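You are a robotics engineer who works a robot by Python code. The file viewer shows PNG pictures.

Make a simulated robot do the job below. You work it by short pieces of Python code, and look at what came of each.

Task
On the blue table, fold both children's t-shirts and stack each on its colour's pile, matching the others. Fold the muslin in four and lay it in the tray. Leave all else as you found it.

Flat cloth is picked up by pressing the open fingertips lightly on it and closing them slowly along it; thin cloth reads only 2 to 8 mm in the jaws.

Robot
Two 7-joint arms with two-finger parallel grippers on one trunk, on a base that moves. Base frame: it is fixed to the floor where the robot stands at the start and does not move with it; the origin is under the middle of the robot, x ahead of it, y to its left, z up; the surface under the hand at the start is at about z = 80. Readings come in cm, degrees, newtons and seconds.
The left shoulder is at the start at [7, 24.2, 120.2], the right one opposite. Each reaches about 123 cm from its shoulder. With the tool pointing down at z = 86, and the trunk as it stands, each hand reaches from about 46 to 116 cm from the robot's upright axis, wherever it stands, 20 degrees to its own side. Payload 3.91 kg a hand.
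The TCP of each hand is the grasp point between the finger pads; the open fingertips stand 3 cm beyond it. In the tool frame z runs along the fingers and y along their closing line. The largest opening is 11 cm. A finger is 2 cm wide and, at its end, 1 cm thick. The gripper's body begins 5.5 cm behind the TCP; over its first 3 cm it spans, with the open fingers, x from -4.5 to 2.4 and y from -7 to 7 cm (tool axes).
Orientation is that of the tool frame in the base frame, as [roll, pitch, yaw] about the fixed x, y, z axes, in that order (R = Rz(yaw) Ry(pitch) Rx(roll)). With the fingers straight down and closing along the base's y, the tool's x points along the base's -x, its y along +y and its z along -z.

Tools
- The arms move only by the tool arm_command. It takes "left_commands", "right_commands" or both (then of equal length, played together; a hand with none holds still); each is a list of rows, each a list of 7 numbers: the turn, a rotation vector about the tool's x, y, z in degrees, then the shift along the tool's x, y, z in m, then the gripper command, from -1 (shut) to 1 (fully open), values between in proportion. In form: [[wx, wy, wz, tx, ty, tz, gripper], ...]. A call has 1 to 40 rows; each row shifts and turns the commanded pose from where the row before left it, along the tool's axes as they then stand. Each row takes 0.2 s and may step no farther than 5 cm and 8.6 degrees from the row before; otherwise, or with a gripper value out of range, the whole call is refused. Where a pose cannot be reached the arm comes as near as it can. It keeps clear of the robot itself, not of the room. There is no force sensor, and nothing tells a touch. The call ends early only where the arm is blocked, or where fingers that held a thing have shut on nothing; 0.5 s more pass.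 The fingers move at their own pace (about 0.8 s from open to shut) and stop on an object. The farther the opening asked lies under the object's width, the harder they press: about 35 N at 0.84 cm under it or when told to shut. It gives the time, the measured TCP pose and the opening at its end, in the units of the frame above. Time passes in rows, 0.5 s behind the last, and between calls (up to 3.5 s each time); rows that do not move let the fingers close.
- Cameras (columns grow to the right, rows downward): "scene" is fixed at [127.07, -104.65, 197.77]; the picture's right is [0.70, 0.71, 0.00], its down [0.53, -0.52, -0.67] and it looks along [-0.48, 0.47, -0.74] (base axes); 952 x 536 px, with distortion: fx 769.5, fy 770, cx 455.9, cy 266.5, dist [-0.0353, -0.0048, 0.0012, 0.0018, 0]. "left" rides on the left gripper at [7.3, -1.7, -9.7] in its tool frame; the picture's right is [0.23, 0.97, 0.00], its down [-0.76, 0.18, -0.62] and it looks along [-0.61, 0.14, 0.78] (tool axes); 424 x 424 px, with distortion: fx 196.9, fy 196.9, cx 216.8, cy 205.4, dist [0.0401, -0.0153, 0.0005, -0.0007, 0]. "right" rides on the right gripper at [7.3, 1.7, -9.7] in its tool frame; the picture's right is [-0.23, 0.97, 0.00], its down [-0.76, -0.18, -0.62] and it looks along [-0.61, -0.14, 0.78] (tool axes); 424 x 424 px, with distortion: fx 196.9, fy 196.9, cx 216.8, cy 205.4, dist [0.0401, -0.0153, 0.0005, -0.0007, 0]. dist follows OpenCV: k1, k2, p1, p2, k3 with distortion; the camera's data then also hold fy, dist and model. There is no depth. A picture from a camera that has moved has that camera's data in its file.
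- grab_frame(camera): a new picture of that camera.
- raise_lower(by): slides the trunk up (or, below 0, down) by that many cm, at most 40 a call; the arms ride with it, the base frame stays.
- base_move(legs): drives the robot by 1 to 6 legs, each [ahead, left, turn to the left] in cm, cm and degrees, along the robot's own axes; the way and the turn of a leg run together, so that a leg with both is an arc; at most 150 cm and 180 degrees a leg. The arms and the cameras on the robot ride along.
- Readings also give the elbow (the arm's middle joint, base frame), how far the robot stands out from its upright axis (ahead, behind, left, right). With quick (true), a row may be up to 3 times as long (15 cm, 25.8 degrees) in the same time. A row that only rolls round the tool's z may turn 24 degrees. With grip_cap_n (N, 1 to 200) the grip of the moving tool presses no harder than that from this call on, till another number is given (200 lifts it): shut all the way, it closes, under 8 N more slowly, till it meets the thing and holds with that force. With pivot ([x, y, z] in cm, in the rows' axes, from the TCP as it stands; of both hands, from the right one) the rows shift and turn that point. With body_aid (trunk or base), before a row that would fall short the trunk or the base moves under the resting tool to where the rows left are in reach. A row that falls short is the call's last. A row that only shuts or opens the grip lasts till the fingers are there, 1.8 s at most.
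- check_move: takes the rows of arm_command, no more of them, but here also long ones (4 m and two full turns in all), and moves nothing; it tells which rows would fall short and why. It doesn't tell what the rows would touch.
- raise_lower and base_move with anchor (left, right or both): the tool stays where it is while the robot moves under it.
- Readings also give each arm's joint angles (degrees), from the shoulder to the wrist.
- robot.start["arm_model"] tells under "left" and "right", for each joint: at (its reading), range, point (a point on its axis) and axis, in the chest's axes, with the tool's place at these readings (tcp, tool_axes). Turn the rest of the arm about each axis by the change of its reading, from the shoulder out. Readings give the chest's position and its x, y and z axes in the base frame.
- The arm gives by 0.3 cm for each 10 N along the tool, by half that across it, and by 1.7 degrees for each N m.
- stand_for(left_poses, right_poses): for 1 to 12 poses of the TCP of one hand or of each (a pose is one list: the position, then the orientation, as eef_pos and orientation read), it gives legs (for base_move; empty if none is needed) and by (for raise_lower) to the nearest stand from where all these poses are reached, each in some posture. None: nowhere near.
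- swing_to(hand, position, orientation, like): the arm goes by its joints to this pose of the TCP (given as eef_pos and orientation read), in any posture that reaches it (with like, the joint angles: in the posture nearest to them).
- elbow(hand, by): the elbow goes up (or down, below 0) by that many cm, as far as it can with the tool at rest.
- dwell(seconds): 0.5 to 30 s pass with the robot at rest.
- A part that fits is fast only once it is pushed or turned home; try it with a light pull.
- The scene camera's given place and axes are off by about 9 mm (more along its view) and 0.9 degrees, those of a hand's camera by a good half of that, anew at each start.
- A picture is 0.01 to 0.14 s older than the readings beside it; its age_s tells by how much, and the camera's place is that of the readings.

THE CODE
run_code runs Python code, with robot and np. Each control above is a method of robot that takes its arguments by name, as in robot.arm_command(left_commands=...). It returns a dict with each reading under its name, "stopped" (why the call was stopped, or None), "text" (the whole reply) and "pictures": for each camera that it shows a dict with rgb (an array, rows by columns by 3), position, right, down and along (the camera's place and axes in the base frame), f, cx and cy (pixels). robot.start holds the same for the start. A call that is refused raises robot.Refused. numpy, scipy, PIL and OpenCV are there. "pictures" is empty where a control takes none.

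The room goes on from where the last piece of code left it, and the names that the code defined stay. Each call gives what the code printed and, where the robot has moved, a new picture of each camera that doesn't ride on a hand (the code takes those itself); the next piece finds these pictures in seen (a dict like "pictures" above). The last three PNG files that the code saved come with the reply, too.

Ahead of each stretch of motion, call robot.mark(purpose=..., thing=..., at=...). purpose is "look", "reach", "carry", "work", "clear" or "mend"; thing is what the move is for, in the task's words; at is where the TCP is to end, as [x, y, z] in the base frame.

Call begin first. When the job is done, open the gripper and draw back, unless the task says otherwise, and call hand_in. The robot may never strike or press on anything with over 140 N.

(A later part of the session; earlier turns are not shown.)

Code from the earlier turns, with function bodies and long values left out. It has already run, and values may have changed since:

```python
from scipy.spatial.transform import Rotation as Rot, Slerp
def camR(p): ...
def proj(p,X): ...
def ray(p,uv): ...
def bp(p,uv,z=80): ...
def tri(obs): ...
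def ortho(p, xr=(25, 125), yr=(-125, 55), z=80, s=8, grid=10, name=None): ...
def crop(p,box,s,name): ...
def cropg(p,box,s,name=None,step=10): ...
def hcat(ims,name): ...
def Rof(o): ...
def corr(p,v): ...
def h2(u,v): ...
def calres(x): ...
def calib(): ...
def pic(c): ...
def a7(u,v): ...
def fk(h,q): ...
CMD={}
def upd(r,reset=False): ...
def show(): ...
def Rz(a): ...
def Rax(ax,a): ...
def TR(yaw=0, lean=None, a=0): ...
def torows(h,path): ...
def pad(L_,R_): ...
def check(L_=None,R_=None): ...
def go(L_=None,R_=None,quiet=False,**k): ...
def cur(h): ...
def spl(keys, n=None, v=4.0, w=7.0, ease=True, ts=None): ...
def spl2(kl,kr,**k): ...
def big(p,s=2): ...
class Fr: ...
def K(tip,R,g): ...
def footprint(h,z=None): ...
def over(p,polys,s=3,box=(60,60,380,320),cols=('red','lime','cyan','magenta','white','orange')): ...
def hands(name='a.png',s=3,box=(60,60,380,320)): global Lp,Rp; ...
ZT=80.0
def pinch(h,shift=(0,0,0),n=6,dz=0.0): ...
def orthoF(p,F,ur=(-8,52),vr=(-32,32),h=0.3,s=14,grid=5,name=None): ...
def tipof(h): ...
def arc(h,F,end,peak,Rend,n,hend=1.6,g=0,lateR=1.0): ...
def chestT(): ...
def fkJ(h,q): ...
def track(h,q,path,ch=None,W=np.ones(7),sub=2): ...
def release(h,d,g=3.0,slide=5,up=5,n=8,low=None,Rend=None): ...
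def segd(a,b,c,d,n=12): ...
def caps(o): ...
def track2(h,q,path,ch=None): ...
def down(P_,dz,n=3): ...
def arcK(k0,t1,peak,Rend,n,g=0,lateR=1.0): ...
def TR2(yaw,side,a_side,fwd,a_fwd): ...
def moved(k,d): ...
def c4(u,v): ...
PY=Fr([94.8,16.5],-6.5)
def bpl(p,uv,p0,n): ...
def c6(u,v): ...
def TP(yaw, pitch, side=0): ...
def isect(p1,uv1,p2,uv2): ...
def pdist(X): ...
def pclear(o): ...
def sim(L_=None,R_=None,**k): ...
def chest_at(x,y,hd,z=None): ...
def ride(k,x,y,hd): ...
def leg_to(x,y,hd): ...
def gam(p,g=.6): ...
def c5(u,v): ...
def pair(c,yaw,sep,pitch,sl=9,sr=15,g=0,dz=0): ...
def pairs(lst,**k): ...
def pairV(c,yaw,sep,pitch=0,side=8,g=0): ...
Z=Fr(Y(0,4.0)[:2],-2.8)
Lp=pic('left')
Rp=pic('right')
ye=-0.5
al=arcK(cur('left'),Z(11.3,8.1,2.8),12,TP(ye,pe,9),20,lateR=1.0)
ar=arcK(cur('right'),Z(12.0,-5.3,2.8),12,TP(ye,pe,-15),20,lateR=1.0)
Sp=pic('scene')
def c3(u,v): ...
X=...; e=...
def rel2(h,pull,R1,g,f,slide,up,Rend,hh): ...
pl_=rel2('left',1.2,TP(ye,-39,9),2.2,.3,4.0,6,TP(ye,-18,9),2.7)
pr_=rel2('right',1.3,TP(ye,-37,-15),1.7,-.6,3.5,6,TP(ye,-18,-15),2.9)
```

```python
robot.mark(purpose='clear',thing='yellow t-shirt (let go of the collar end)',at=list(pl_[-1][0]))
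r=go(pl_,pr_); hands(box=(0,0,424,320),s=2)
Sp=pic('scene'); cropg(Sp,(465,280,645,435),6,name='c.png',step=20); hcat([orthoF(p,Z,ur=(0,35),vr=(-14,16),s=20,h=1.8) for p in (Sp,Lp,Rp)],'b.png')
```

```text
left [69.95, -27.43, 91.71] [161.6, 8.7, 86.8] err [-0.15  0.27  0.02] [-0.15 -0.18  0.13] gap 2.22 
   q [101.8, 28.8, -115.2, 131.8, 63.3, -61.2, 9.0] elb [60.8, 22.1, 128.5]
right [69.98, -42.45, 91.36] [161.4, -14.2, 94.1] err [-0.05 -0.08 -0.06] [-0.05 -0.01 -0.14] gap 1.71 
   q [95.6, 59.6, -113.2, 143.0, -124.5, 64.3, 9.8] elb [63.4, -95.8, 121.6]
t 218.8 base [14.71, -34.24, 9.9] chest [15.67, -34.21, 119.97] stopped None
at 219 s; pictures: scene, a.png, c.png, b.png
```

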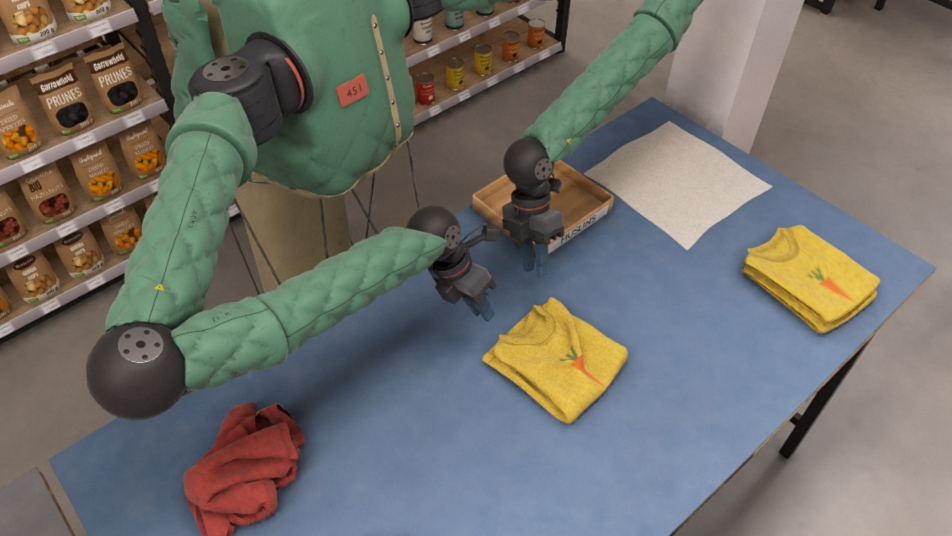

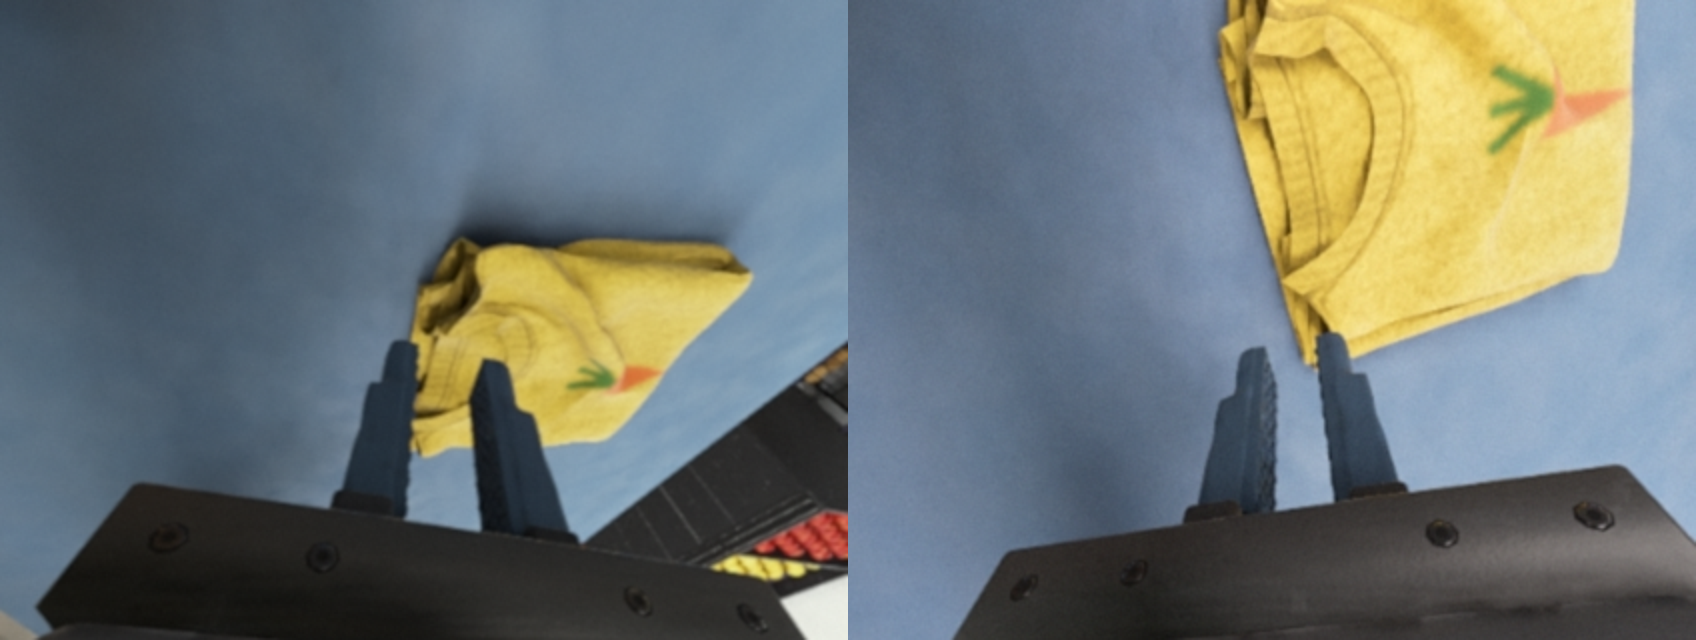

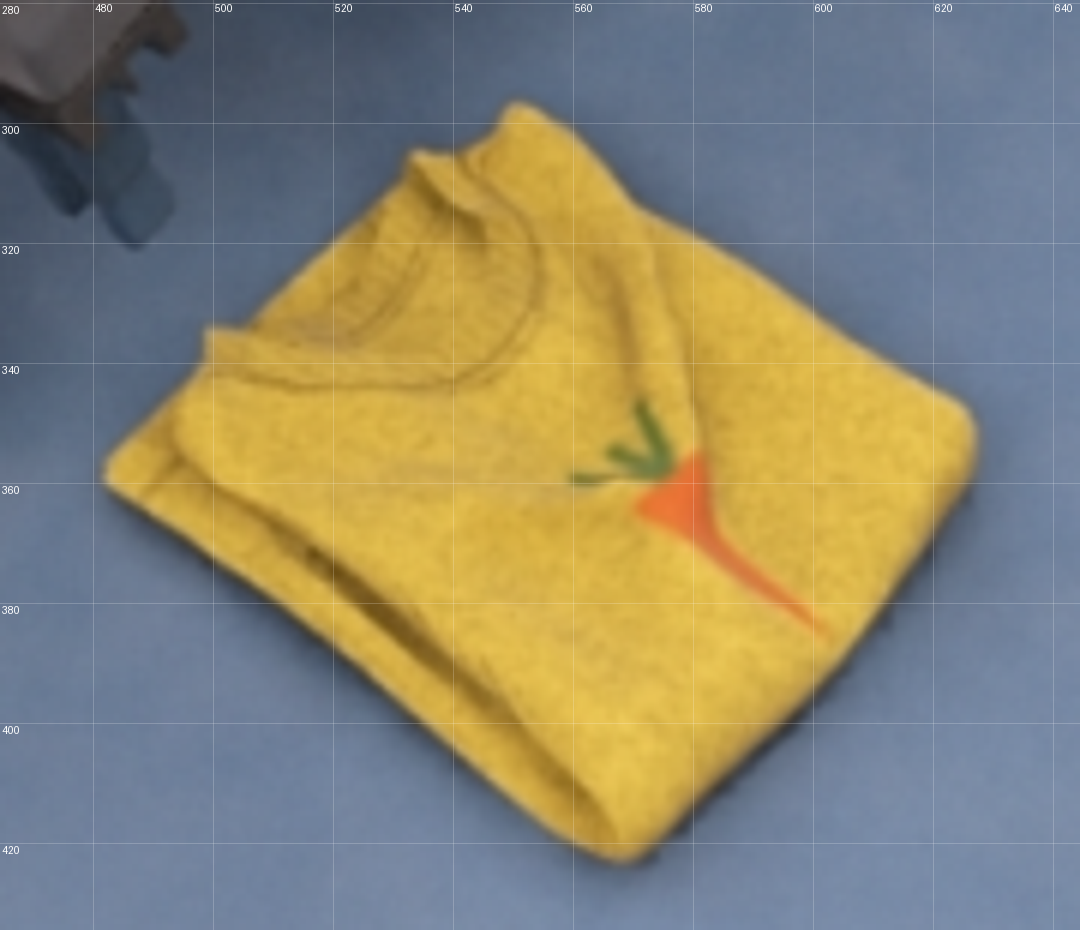

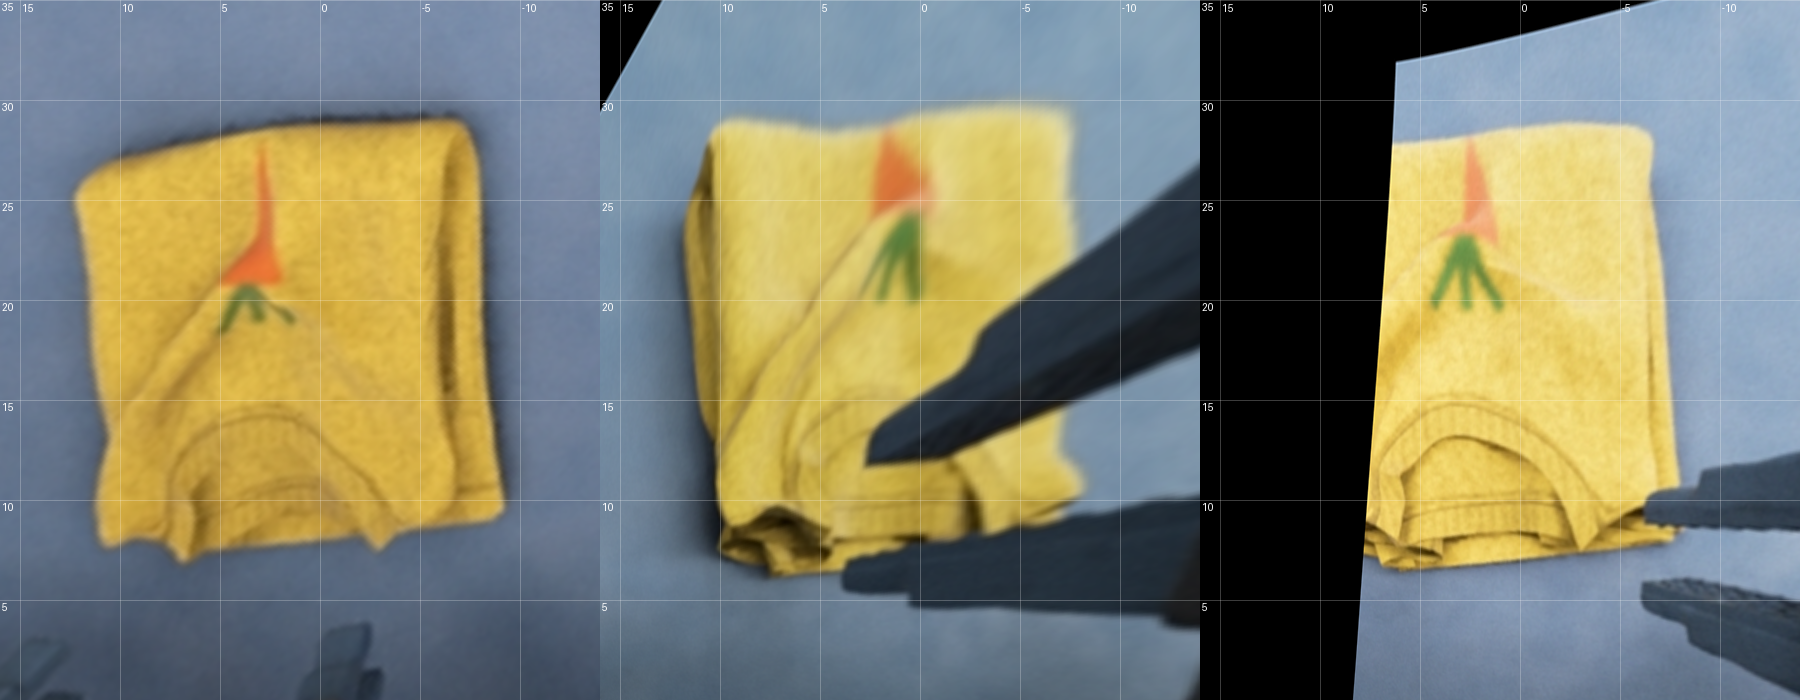

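```python
W=Fr(Z(28.5,2.1)[:2],-2.8+5.2); yw=W.a
RL=TP(yw,4,9); RR=TP(yw,4,-15)
kl=[cur('left'),K(W(-10,7,8),TP(yw,-5,9),4),K(W(-3,6.9,6.3),RL,4),K(W(-1.8,6.7,4.2),RL,4)]
kr=[cur('right'),K(W(-10,-7,8),TP(yw,-5,-15),4),K(W(-3,-6.9,6.3),RR,4),K(W(-1.8,-6.7,4.2),RR,4)]
pl_,pr_=spl2(kl,kr,v=3.5); a,b=sim(pl_,pr_); print(yw)
robot.mark(purpose='reach',thing='yellow t-shirt (both corners of the fold)',at=list(pl_[-1][0]))
r=go(pl_,pr_); Lp=pic('left');Rp=pic('right')
hcat([over(Lp,footprint('left',80.4)+footprint('left',82)),over(Rp,footprint('right',80.4)+footprint('right',82))],'a.png')
hcat([orthoF(p,W,ur=(-12,6),vr=(-13,13),h=1.2,s=30,grid=2) for p in (Lp,Rp)],'b.png')
```

```text
min clearance 3.2 (parts 2,4) at row 8
L elbow min z 122.4 at [ 66.4   13.76 122.35] end [ 66.4   13.76 122.35] miss 0.0 
   qmin [  94.   18. -115.   90.   66.  -65.  -31.] qmax [ 102.   28. -111.  129.  103.  -58.    6.] qend [  94.   18. -111.   90.  103.  -64.  -31.]
R elbow min z 121.4 at [ 69.61 -88.36 121.36] end [ 69.61 -88.36 121.36] miss 0.0 
   qmin [  94.   49. -113.  103. -122.   58.  -33.] qmax [  98.   60. -111.  140.  -79.   62.    6.] qend [  94.   49. -111.  103.  -79.   61.  -33.]
pillar clearance 17.5 at row 0
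2.4000000000000004
left [91.85, -28.08, 87.17] [-175.9, 9.0, 92.9] err [-0.14  0.13  0.01] [-0.02  0.05 -0.14] gap 4.03 
   q [94.6, 19.7, -110.5, 92.4, 101.5, -64.6, -29.1] elb [66.0, 14.7, 122.9]
right [92.54, -42.92, 87.06] [-176.1, -15.1, 91.3] err [-0.06 -0.08 -0.03] [ 0.14 -0.23 -0.09] gap 3.91 
   q [93.8, 50.5, -110.0, 105.4, -81.3, 61.3, -31.5] elb [69.1, -89.3, 121.2]
t 221.7 base [14.72, -34.24, 9.9] chest [15.95, -34.22, 119.92] stopped None
at 222 s; pictures: scene, a.png, b.png
```

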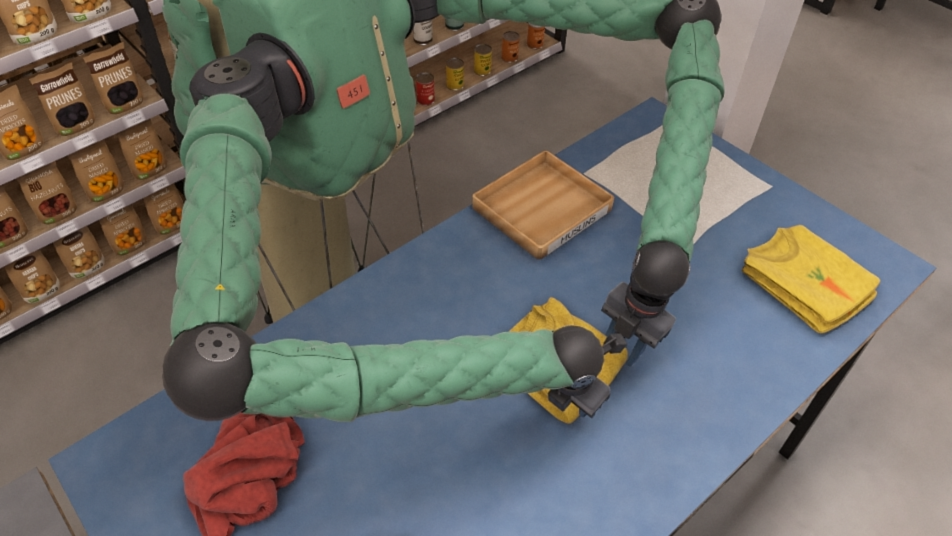

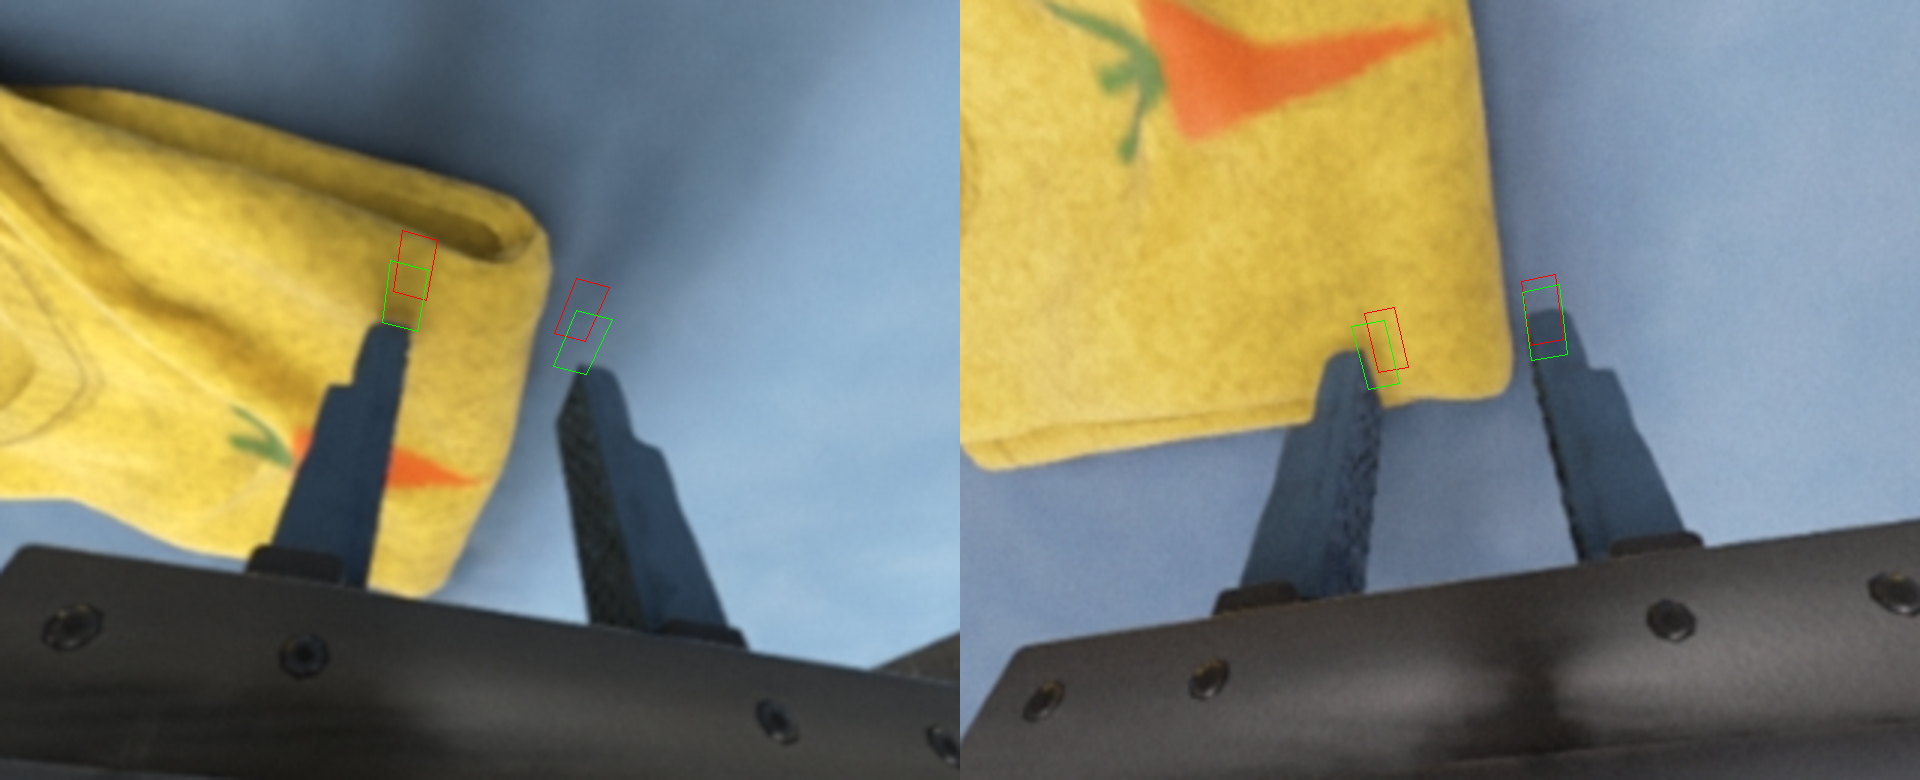

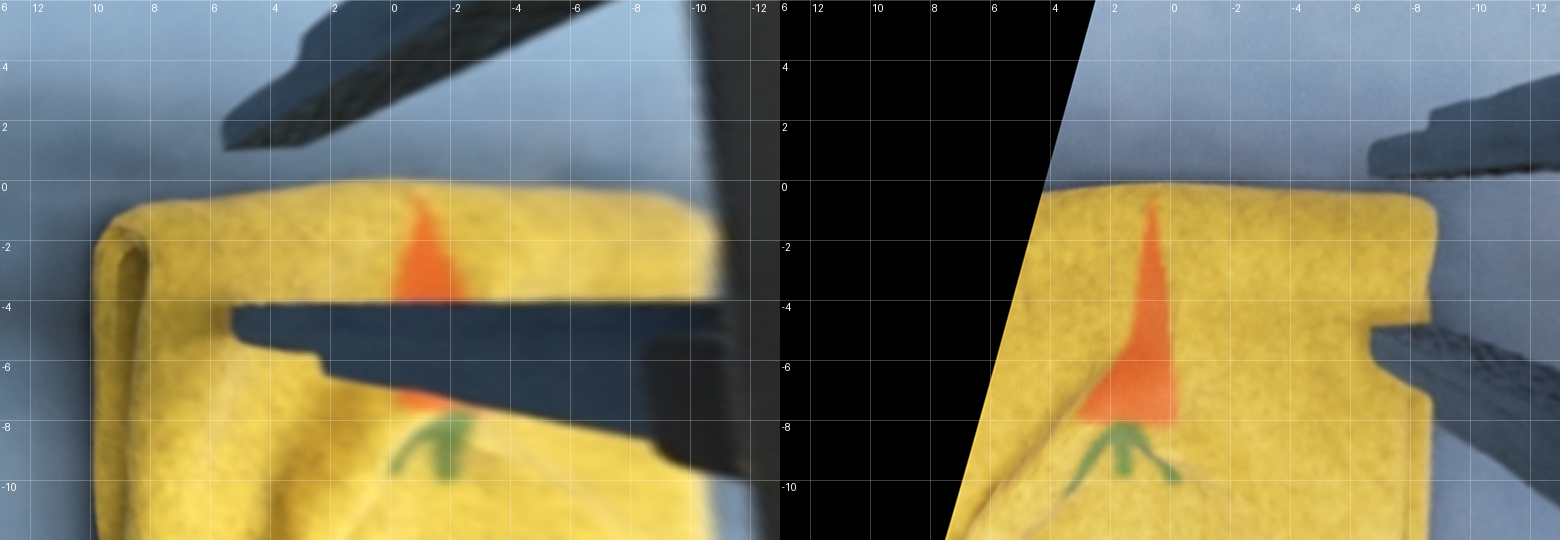

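```python
pl_,pr_=spl2([cur('left'),K(W(-2.4,6.9,.4),RL,4)],[cur('right'),K(W(-2.15,-6.3,.45),RR,4)],v=1.1)
r=go(pl_,pr_)
r=go(pinch('left',-1.75*W.u,n=6),pinch('right',-1.75*W.u,n=6)); hands()
Sp=pic('scene'); cropg(Sp,(465,280,665,445),6,name='c.png',step=20); print(W.inv(tipof('left')),W.inv(tipof('right')))
```

```text
left [91.31, -27.95, 83.69] [-175.9, 8.9, 92.9] err [-0.07  0.09  0.33] [ 0.08  0.05 -0.14] gap 4.03 
   q [92.3, 19.6, -111.2, 92.1, 99.4, -63.0, -28.8] elb [66.1, 14.6, 120.7]
right [92.24, -42.55, 83.57] [-176.0, -15.0, 91.4] err [ 0.01 -0.09  0.23] [ 0.04 -0.13  0.03] gap 3.91 
   q [92.0, 49.4, -111.7, 104.4, -82.7, 58.6, -31.4] elb [69.7, -88.5, 120.0]
t 223.0 base [14.71, -34.24, 9.9] chest [15.89, -34.22, 119.91] stopped None
left [89.63, -28.04, 83.79] [-176.0, 9.2, 93.0] err [-0.    0.07  0.43] [-0.22 -0.06 -0.03] gap 0.78 
   q [92.6, 20.2, -111.9, 94.5, 98.5, -62.0, -26.9] elb [65.8, 15.2, 121.2]
right [90.63, -42.6, 83.65] [-176.0, -15.2, 91.3] err [ 0.15 -0.07  0.31] [ 0.24 -0.13 -0.07] gap 0.84 
   q [91.8, 50.2, -111.8, 106.5, -83.7, 58.1, -30.0] elb [69.3, -89.1, 120.0]
t 224.9 base [14.72, -34.24, 9.9] chest [15.81, -34.21, 120.15] stopped None
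[-4.15  6.9 ] [-3.9 -6.3]
at 225 s; pictures: scene, a.png, c.png
```

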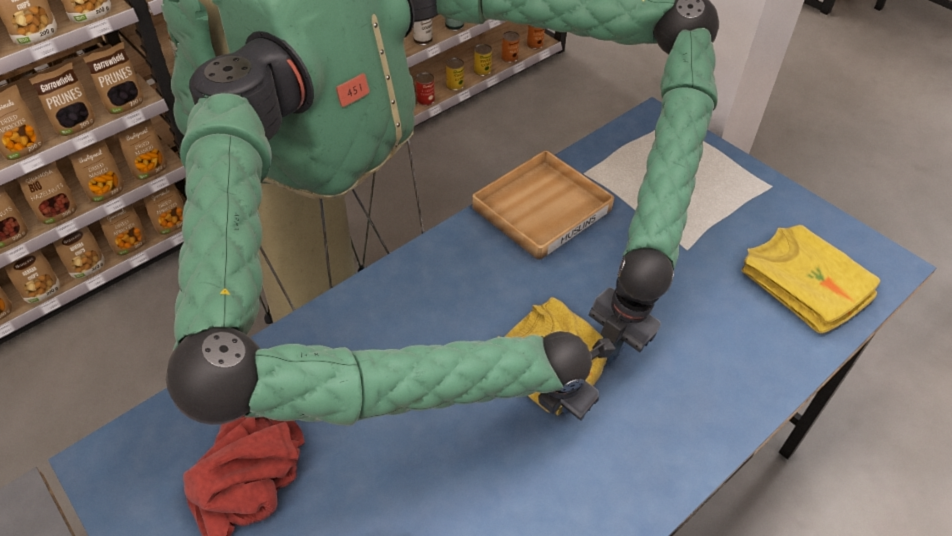

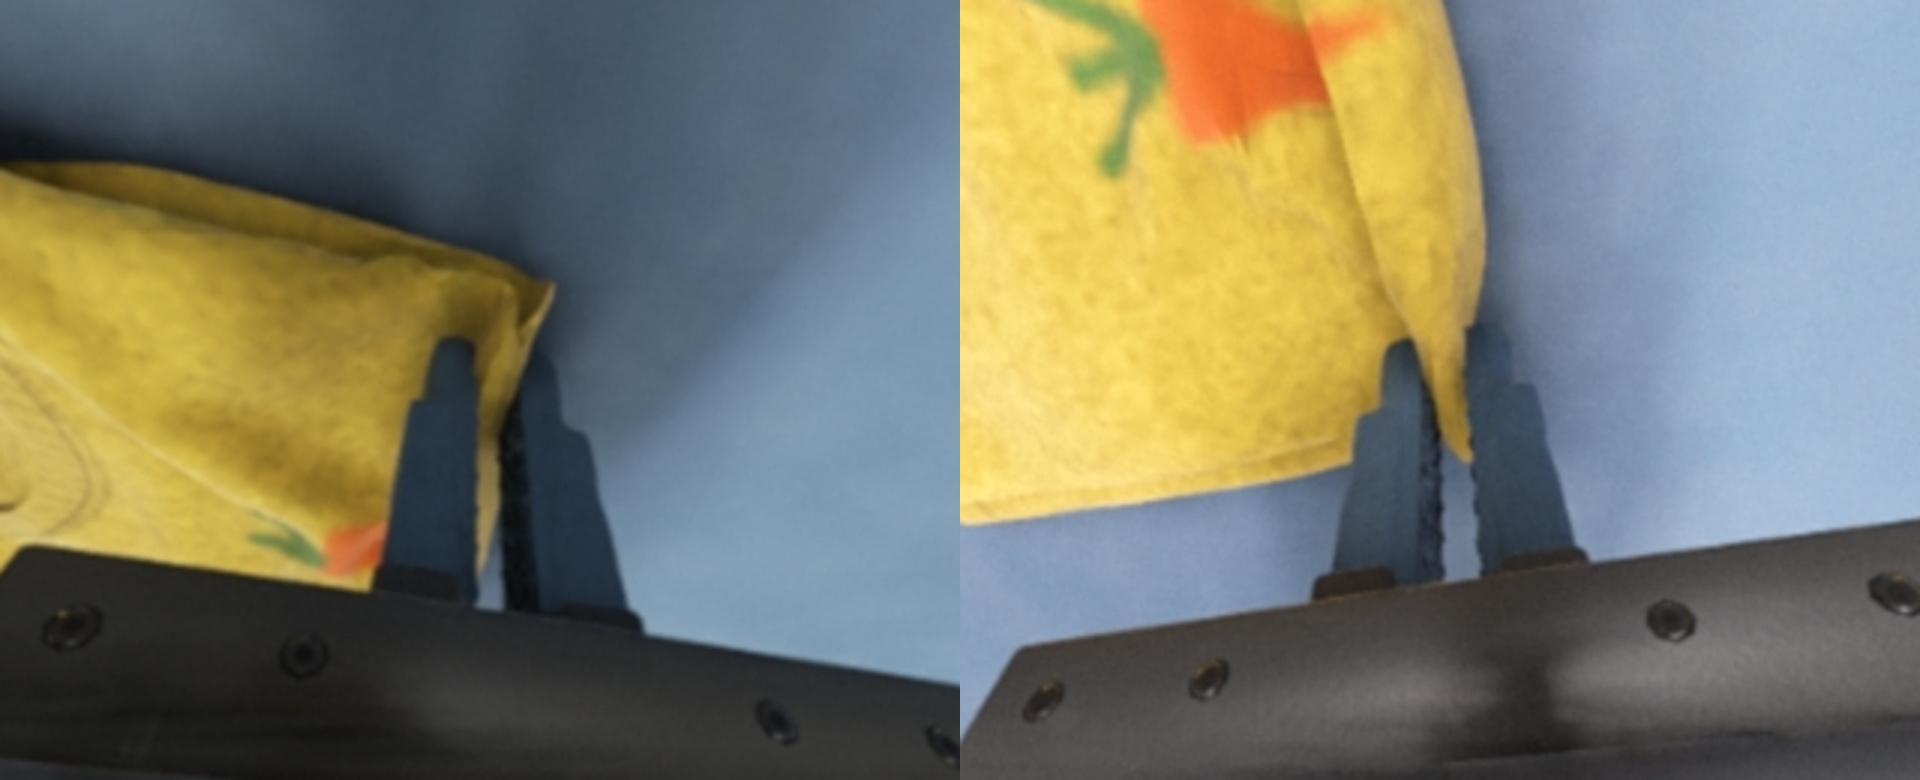

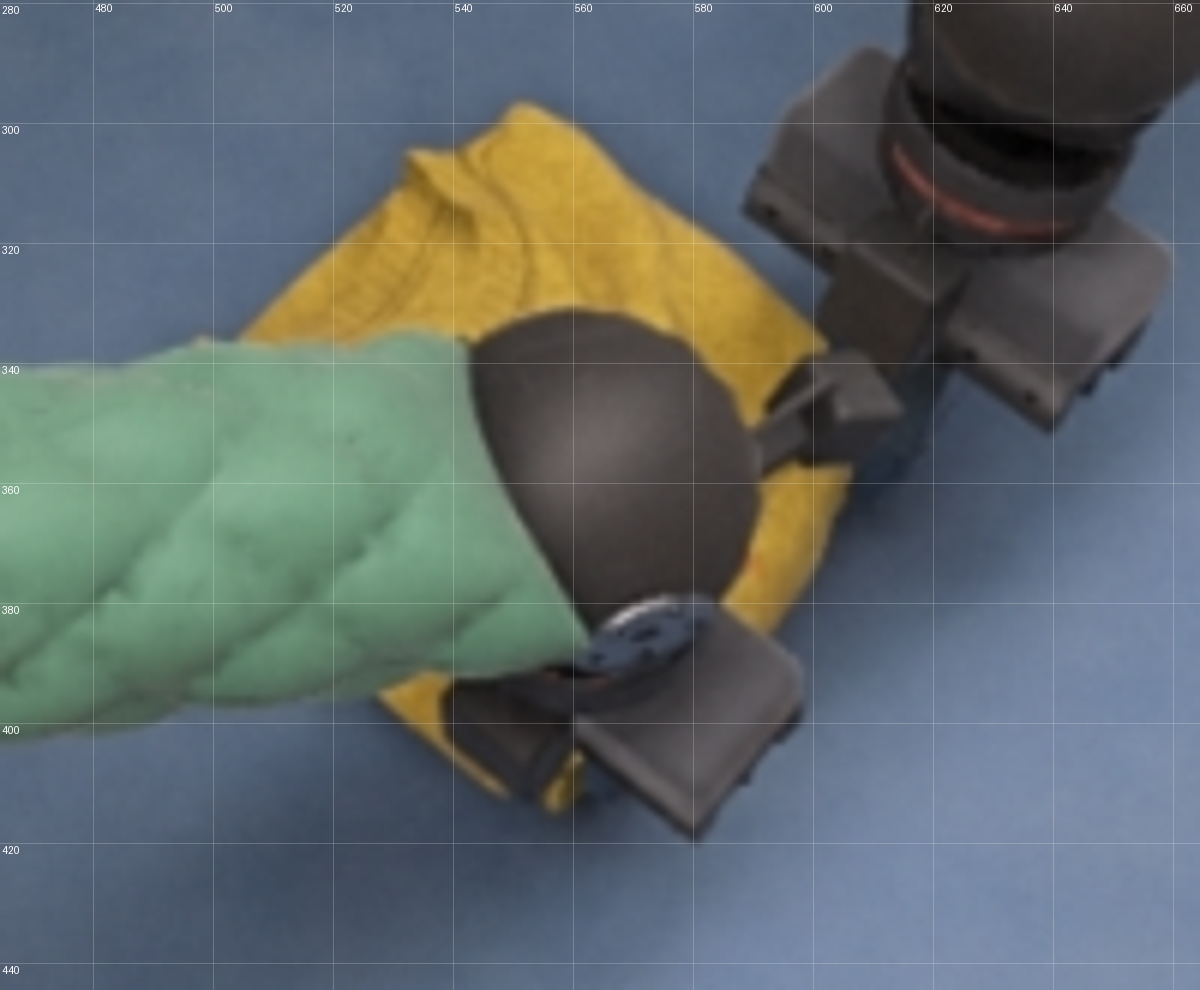

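```python
SEP=13.25
c0=(tipof('left')+tipof('right'))/2
seq=[pair(c0+[3.5,1,3.5],yw-.5,SEP,7),pair([97.5,-27,89.5],-2,SEP,14),pair([99,-12,93.3],-5.5,SEP,16)]
pl_,pr_=pairs(seq,v=2.8); a,b=sim(pl_,pr_)
robot.mark(purpose='carry',thing='yellow t-shirt to the yellow pile',at=list(PY(18,6.6,8)))
r=go(pl_,pr_); hands(box=(0,0,424,320),s=2)
Sp=pic('scene'); crop(Sp,(600,180,900,400),4,'c.png')
```

```text
min clearance 3.0 (parts 2,4) at row 0
L elbow min z 120.4 at [ 66.29  14.42 120.36] end [ 62.64  20.65 123.88] miss 0.0 
   qmin [  92.   18. -112.   71.  100.  -88.  -64.] qmax [  96.   27. -107.   92.  115.  -63.  -29.] qend [  96.   27. -107.   71.  115.  -88.  -64.]
R elbow min z 119.7 at [ 69.76 -88.37 119.67] end [ 78.86 -67.27 123.2 ] miss 0.0 
   qmin [  91.   25. -112.   80.  -82.   58.  -35.] qmax [  95.   49. -104.  104.  -63.   71.  -24.] qend [  94.   25. -104.   80.  -63.   71.  -24.]
pillar clearance 18.2 at row 14
left [100.31, -4.91, 96.15] [-164.1, 8.6, 87.1] err [-0.18  0.11  0.  ] [ 0.03 -0.29  0.14] gap 0.72 
   q [96.7, 28.5, -106.8, 74.5, 114.4, -87.7, -61.8] elb [61.6, 21.8, 124.7]
right [99.04, -19.49, 96.07] [-163.4, -14.4, 80.0] err [-0.05 -0.05 -0.02] [ 0.    0.06 -0.26] gap 0.78 
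   q [95.1, 26.1, -103.6, 82.9, -63.7, 70.4, -21.9] elb [78.6, -68.4, 123.7]
t 229.1 base [14.71, -34.24, 9.9] chest [16.07, -33.88, 119.95] stopped None
at 230 s; pictures: scene, a.png, c.png
```

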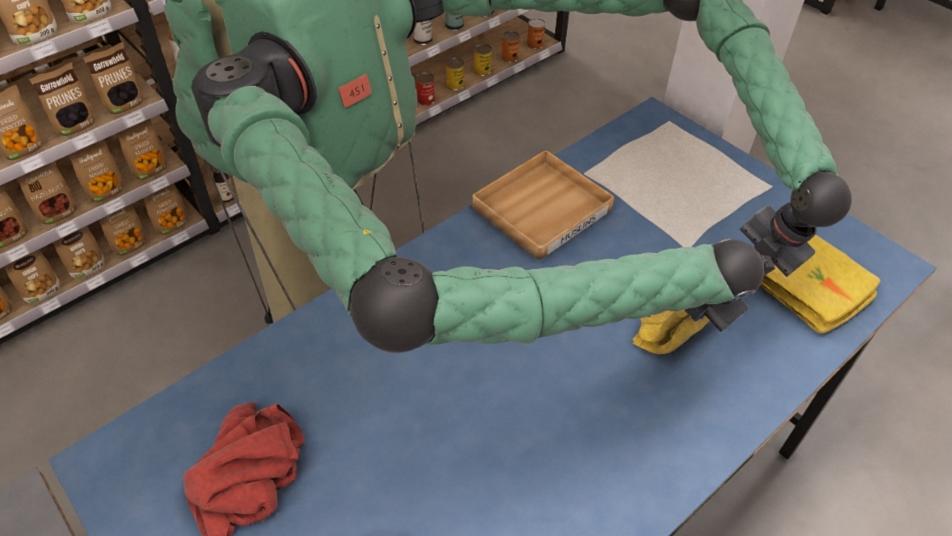

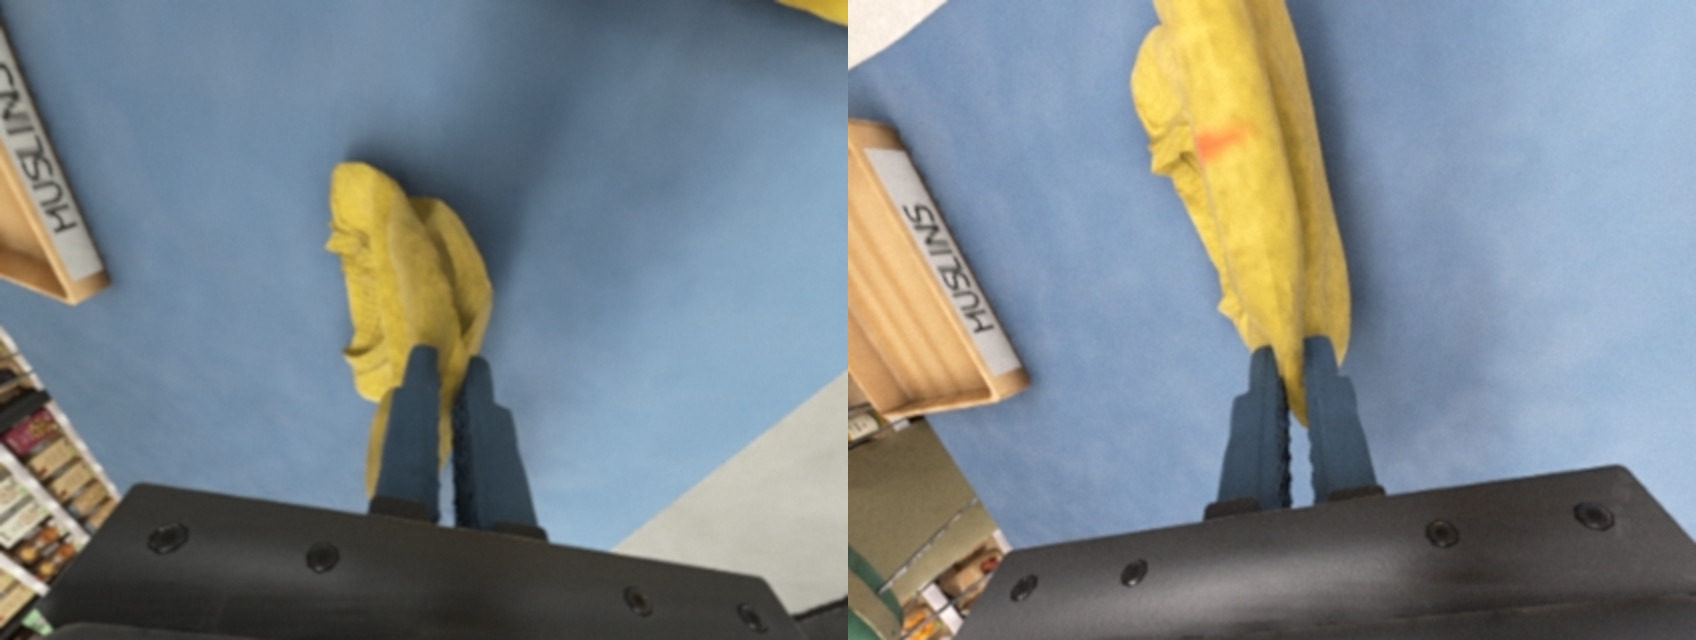

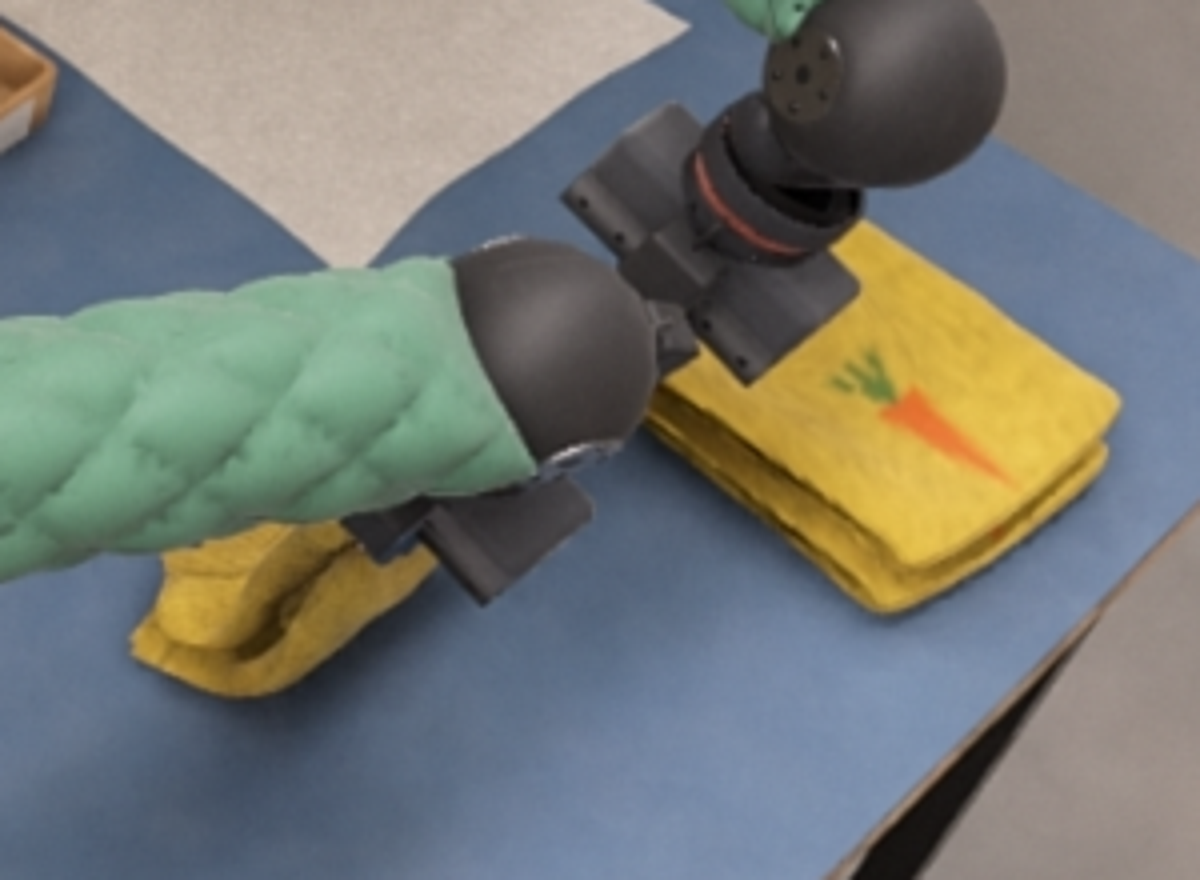

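```python
for nm,obs in [('collar tip L',[(Lp,h2(326,249)),(Rp,h2(1152-848,173))]),('collar tip R',[(Lp,h2(344,351)),(Rp,h2(1220-848,308))])]:
    X,e=tri(obs); print(nm,X,e)
def c4(u,v): return (600+(u+.5)/4-.5,180+(v+.5)/4-.5)
print('hem R corner',bp(Sp,c4(131,655),80.3),'knee R',bp(Sp,c4(250,697),80.5))
print('shoulder L',bp(Lp,h2(340,165),82),'knee L', bp(Lp,h2(440,200),81.5),bp(Lp,h2(490,290),86))
hcat([ortho(gam(Lp,1),xr=(80,120),yr=(-28,12),z=81,s=20,grid=5),ortho(Rp,xr=(80,120),yr=(-28,12),z=81,s=20,grid=5)],'b.png')
```

```text
collar tip L [88.45 -8.   82.11] [np.float64(0.018718319136811882), np.float64(0.018718319136808336)]
collar tip R [ 88.88 -16.86  80.95] [np.float64(0.013631806150712253), np.float64(0.013631806150720219)]
hem R corner [ 90.97 -22.28  80.3 ] knee R [ 96.35 -20.44  80.5 ]
shoulder L [89.61 -3.05 82.  ] knee L [95.39 -3.61 81.5 ] [99.76 -5.57 86.  ]
at 230 s; pictures: b.png
```

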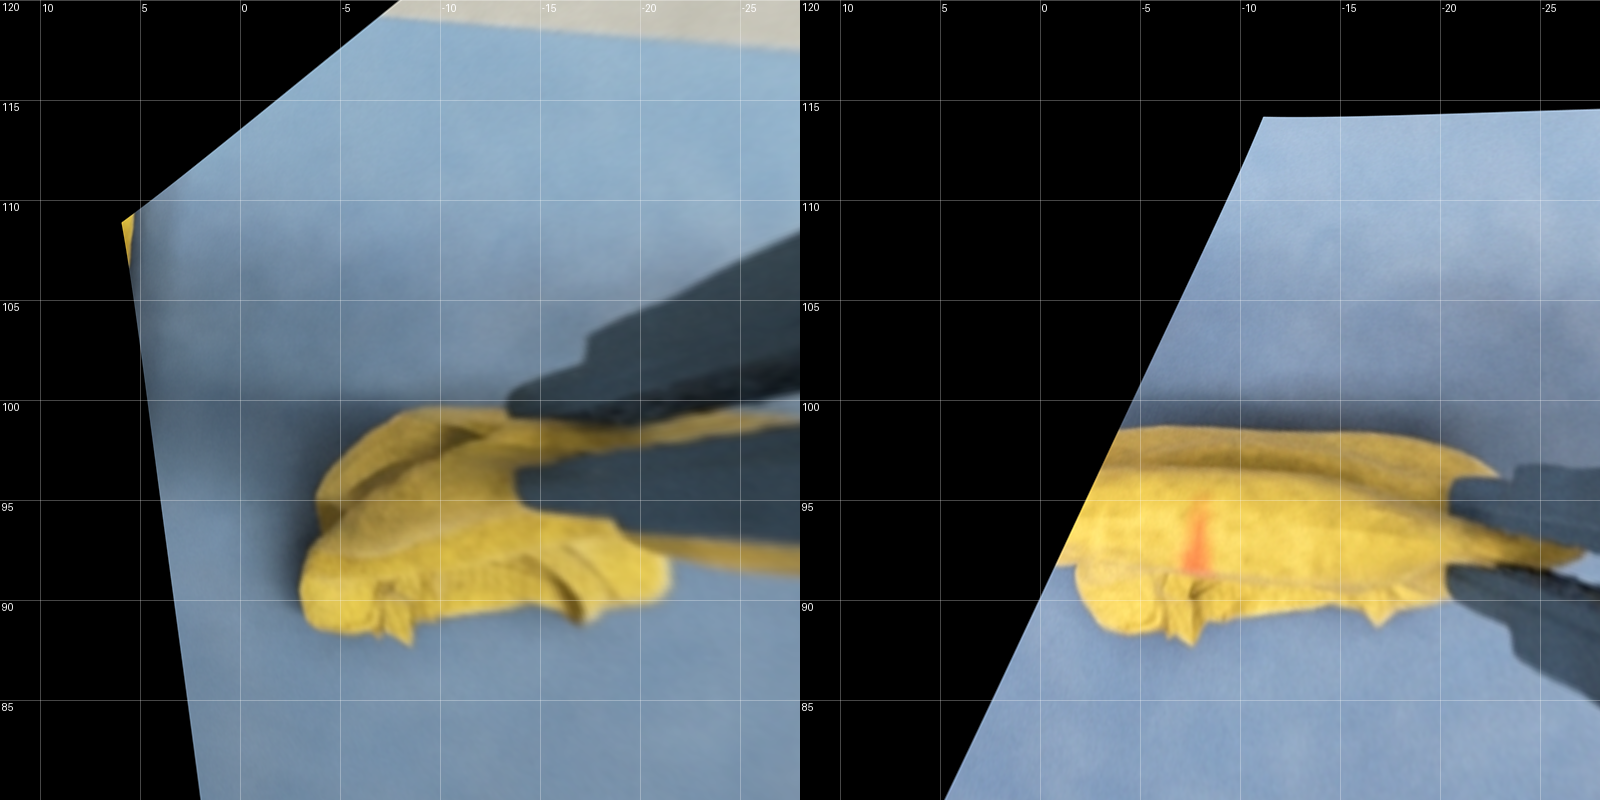

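```python
print(PY.inv((tipof('left')+tipof('right'))/2))
seq=[pair(PY(2.2,-22.5,15.8),-6.5,SEP,11),pair(PY(0,-16,16.4),-6.5,SEP,8),pair(PY(-.2,-6,16.3),-6.5,SEP,8),pair(PY(1.2,-.8,16),-6.5,SEP,8),pair(PY(5,0,14.8),-6.5,SEP,7)]
pl_,pr_=pairs(seq,v=2.8); a,b=sim(pl_,pr_)
s2=[pair(PY(12,0,11),-6.5,SEP,2),pair(PY(17.7,0,5.2),-6.5,SEP,-6)]
_=sim(spl([pl_[-1]]+[s[0] for s in s2],n=8),spl([pr_[-1]]+[s[1] for s in s2],n=8),ql=a[-1][0],qr=b[-1][0]); check(pl_,pr_)
```

```text
[  7.4  -27.84]
min clearance 3.1 (parts 2,4) at row 1
L elbow min z 123.6 at [ 54.32  31.14 123.63] end [ 54.32  31.14 123.63] miss 0.0 
   qmin [  96.   28. -108.   63.  109.  -88.  -86.] qmax [ 100.   46. -107.   85.  115.  -84.  -62.] qend [  97.   41. -107.   63.  110.  -87.  -86.]
R elbow min z 122.7 at [ 77.83 -40.48 122.67] end [ 77.83 -40.48 122.67] miss 0.0 
   qmin [  94.   -3. -105.   54.  -70.   65.  -23.] qmax [  99.   26. -103.   87.  -63.   71.   -9.] qend [  94.   -3. -103.   54.  -68.   69.  -19.]
pillar clearance 5.7 at row 11
min clearance 3.1 (parts 2,4) at row 1
L elbow min z 116.3 at [ 62.2   22.03 116.29] end [ 62.2   22.03 116.29] miss 0.0 
   qmin [  87.   28. -107.   40.  109.  -87.  -98.] qmax [  96.   40. -104.   62.  110.  -73.  -87.] qend [  87.   28. -104.   40.  110.  -73.  -98.]
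R elbow min z 115.4 at [ 74.81 -33.13 115.4 ] end [ 74.81 -33.13 115.4 ] miss 0.0 
   qmin [  86.  -12. -107.   30.  -74.   63.  -35.] qmax [  94.   -4. -103.   53.  -68.   69.  -20.] qend [  86.  -12. -107.   30.  -74.   63.  -35.]
pillar clearance 8.9 at row 0
left 16 rows; max step 0.031 1.6
right 16 rows; max step 0.031 1.6
every row is in reach
at 230 s; pictures: scene
```

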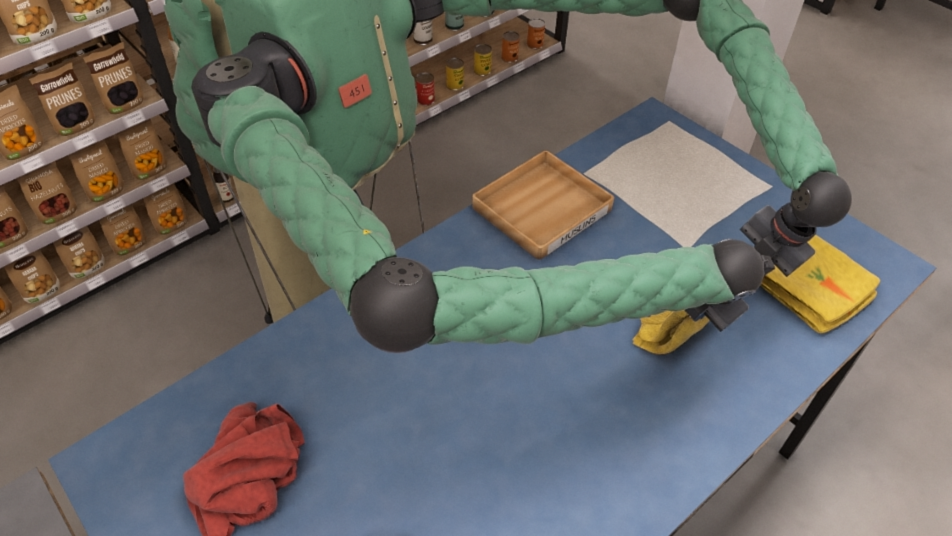

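```python
seq=[pair(PY(2.2,-22.5,15.8),-6.5,SEP,16,8,16),pair(PY(0,-16,16.4),-6.5,SEP,17,7,17),pair(PY(-.2,-6,16.3),-6.5,SEP,18,5,19),pair(PY(1.2,-.8,16),-6.5,SEP,17,5,19),pair(PY(5,0,14.8),-6.5,SEP,13,6,18)]
pl_,pr_=pairs(seq,v=2.8); a,b=sim(pl_,pr_); print([x[1][3].round().tolist() for x in a[8:]]); check(pl_,pr_)
```

```text
min clearance 3.1 (parts 2,4) at row 0
L elbow min z 123.9 at [ 62.57  21.45 123.9 ] end [ 56.47  29.   123.98] miss 0.0 
   qmin [  96.   27. -111.   59.  109.  -96.  -87.] qmax [ 100.   41. -107.   80.  115.  -88.  -63.] qend [  97.   38. -109.   59.  109.  -93.  -87.]
R elbow min z 121.3 at [ 78.01 -40.93 121.26] end [ 78.01 -40.93 121.26] miss 0.0 
   qmin [  92.   -3. -103.   52.  -63.   67.  -23.] qmax [  96.   26. -100.   85.  -61.   71.  -13.] qend [  92.   -3. -101.   52.  -63.   70.  -22.]
pillar clearance 8.3 at row 11
[[55.0, 31.0, 126.0], [54.0, 31.0, 126.0], [54.0, 31.0, 126.0], [54.0, 31.0, 126.0], [54.0, 31.0, 125.0], [55.0, 30.0, 125.0], [56.0, 29.0, 124.0], [56.0, 29.0, 124.0]]
left 16 rows; max step 0.03 2.2
right 16 rows; max step 0.03 2.2
every row is in reach
at 230 s; pictures: scene
```

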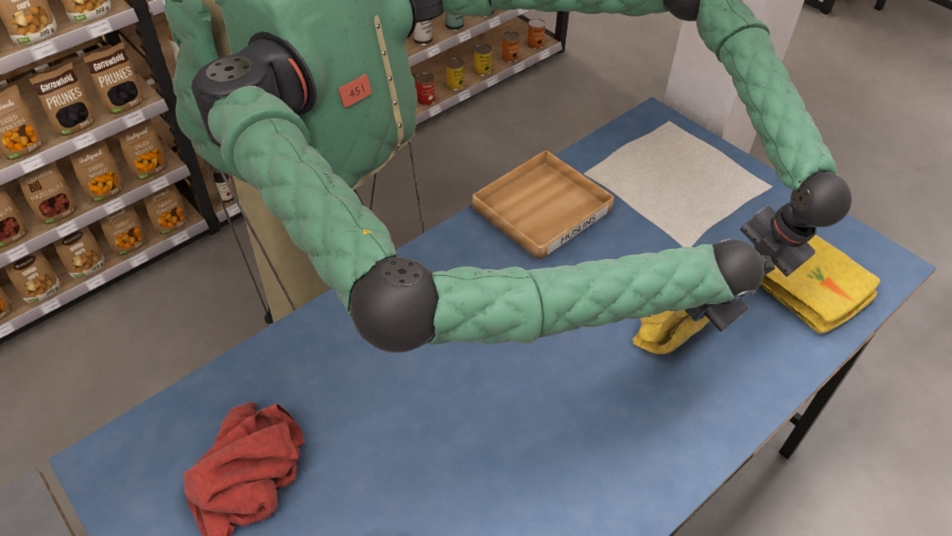

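```python
r=go(pl_,pr_); hands(box=(0,0,424,320),s=2)
Sp=pic('scene'); crop(Sp,(660,150,900,350),5,'c.png')
hcat([orthoF(p,PY,ur=(-14,26),vr=(-16,16),s=18,h=2,grid=4) for p in (Lp,Rp)],'b.png')
```

```text
left [101.07, 22.93, 97.65] [-167.1, 5.8, 85.0] err [-0.15  0.18 -0.06] [ 0.03 -0.17  0.16] gap 0.72 
   q [98.0, 39.3, -109.2, 62.4, 108.6, -92.2, -85.0] elb [55.0, 29.6, 125.0]
right [99.53, 8.38, 97.53] [-166.4, -17.5, 79.5] err [-0.02  0.02 -0.05] [-0.03 -0.04  0.17] gap 0.78 
   q [93.1, -1.6, -101.2, 55.1, -62.9, 69.1, -20.4] elb [77.9, -42.3, 122.3]
t 233.5 base [14.71, -34.24, 9.9] chest [16.01, -33.44, 120.01] stopped None
at 233 s; pictures: scene, a.png, c.png, b.png
```

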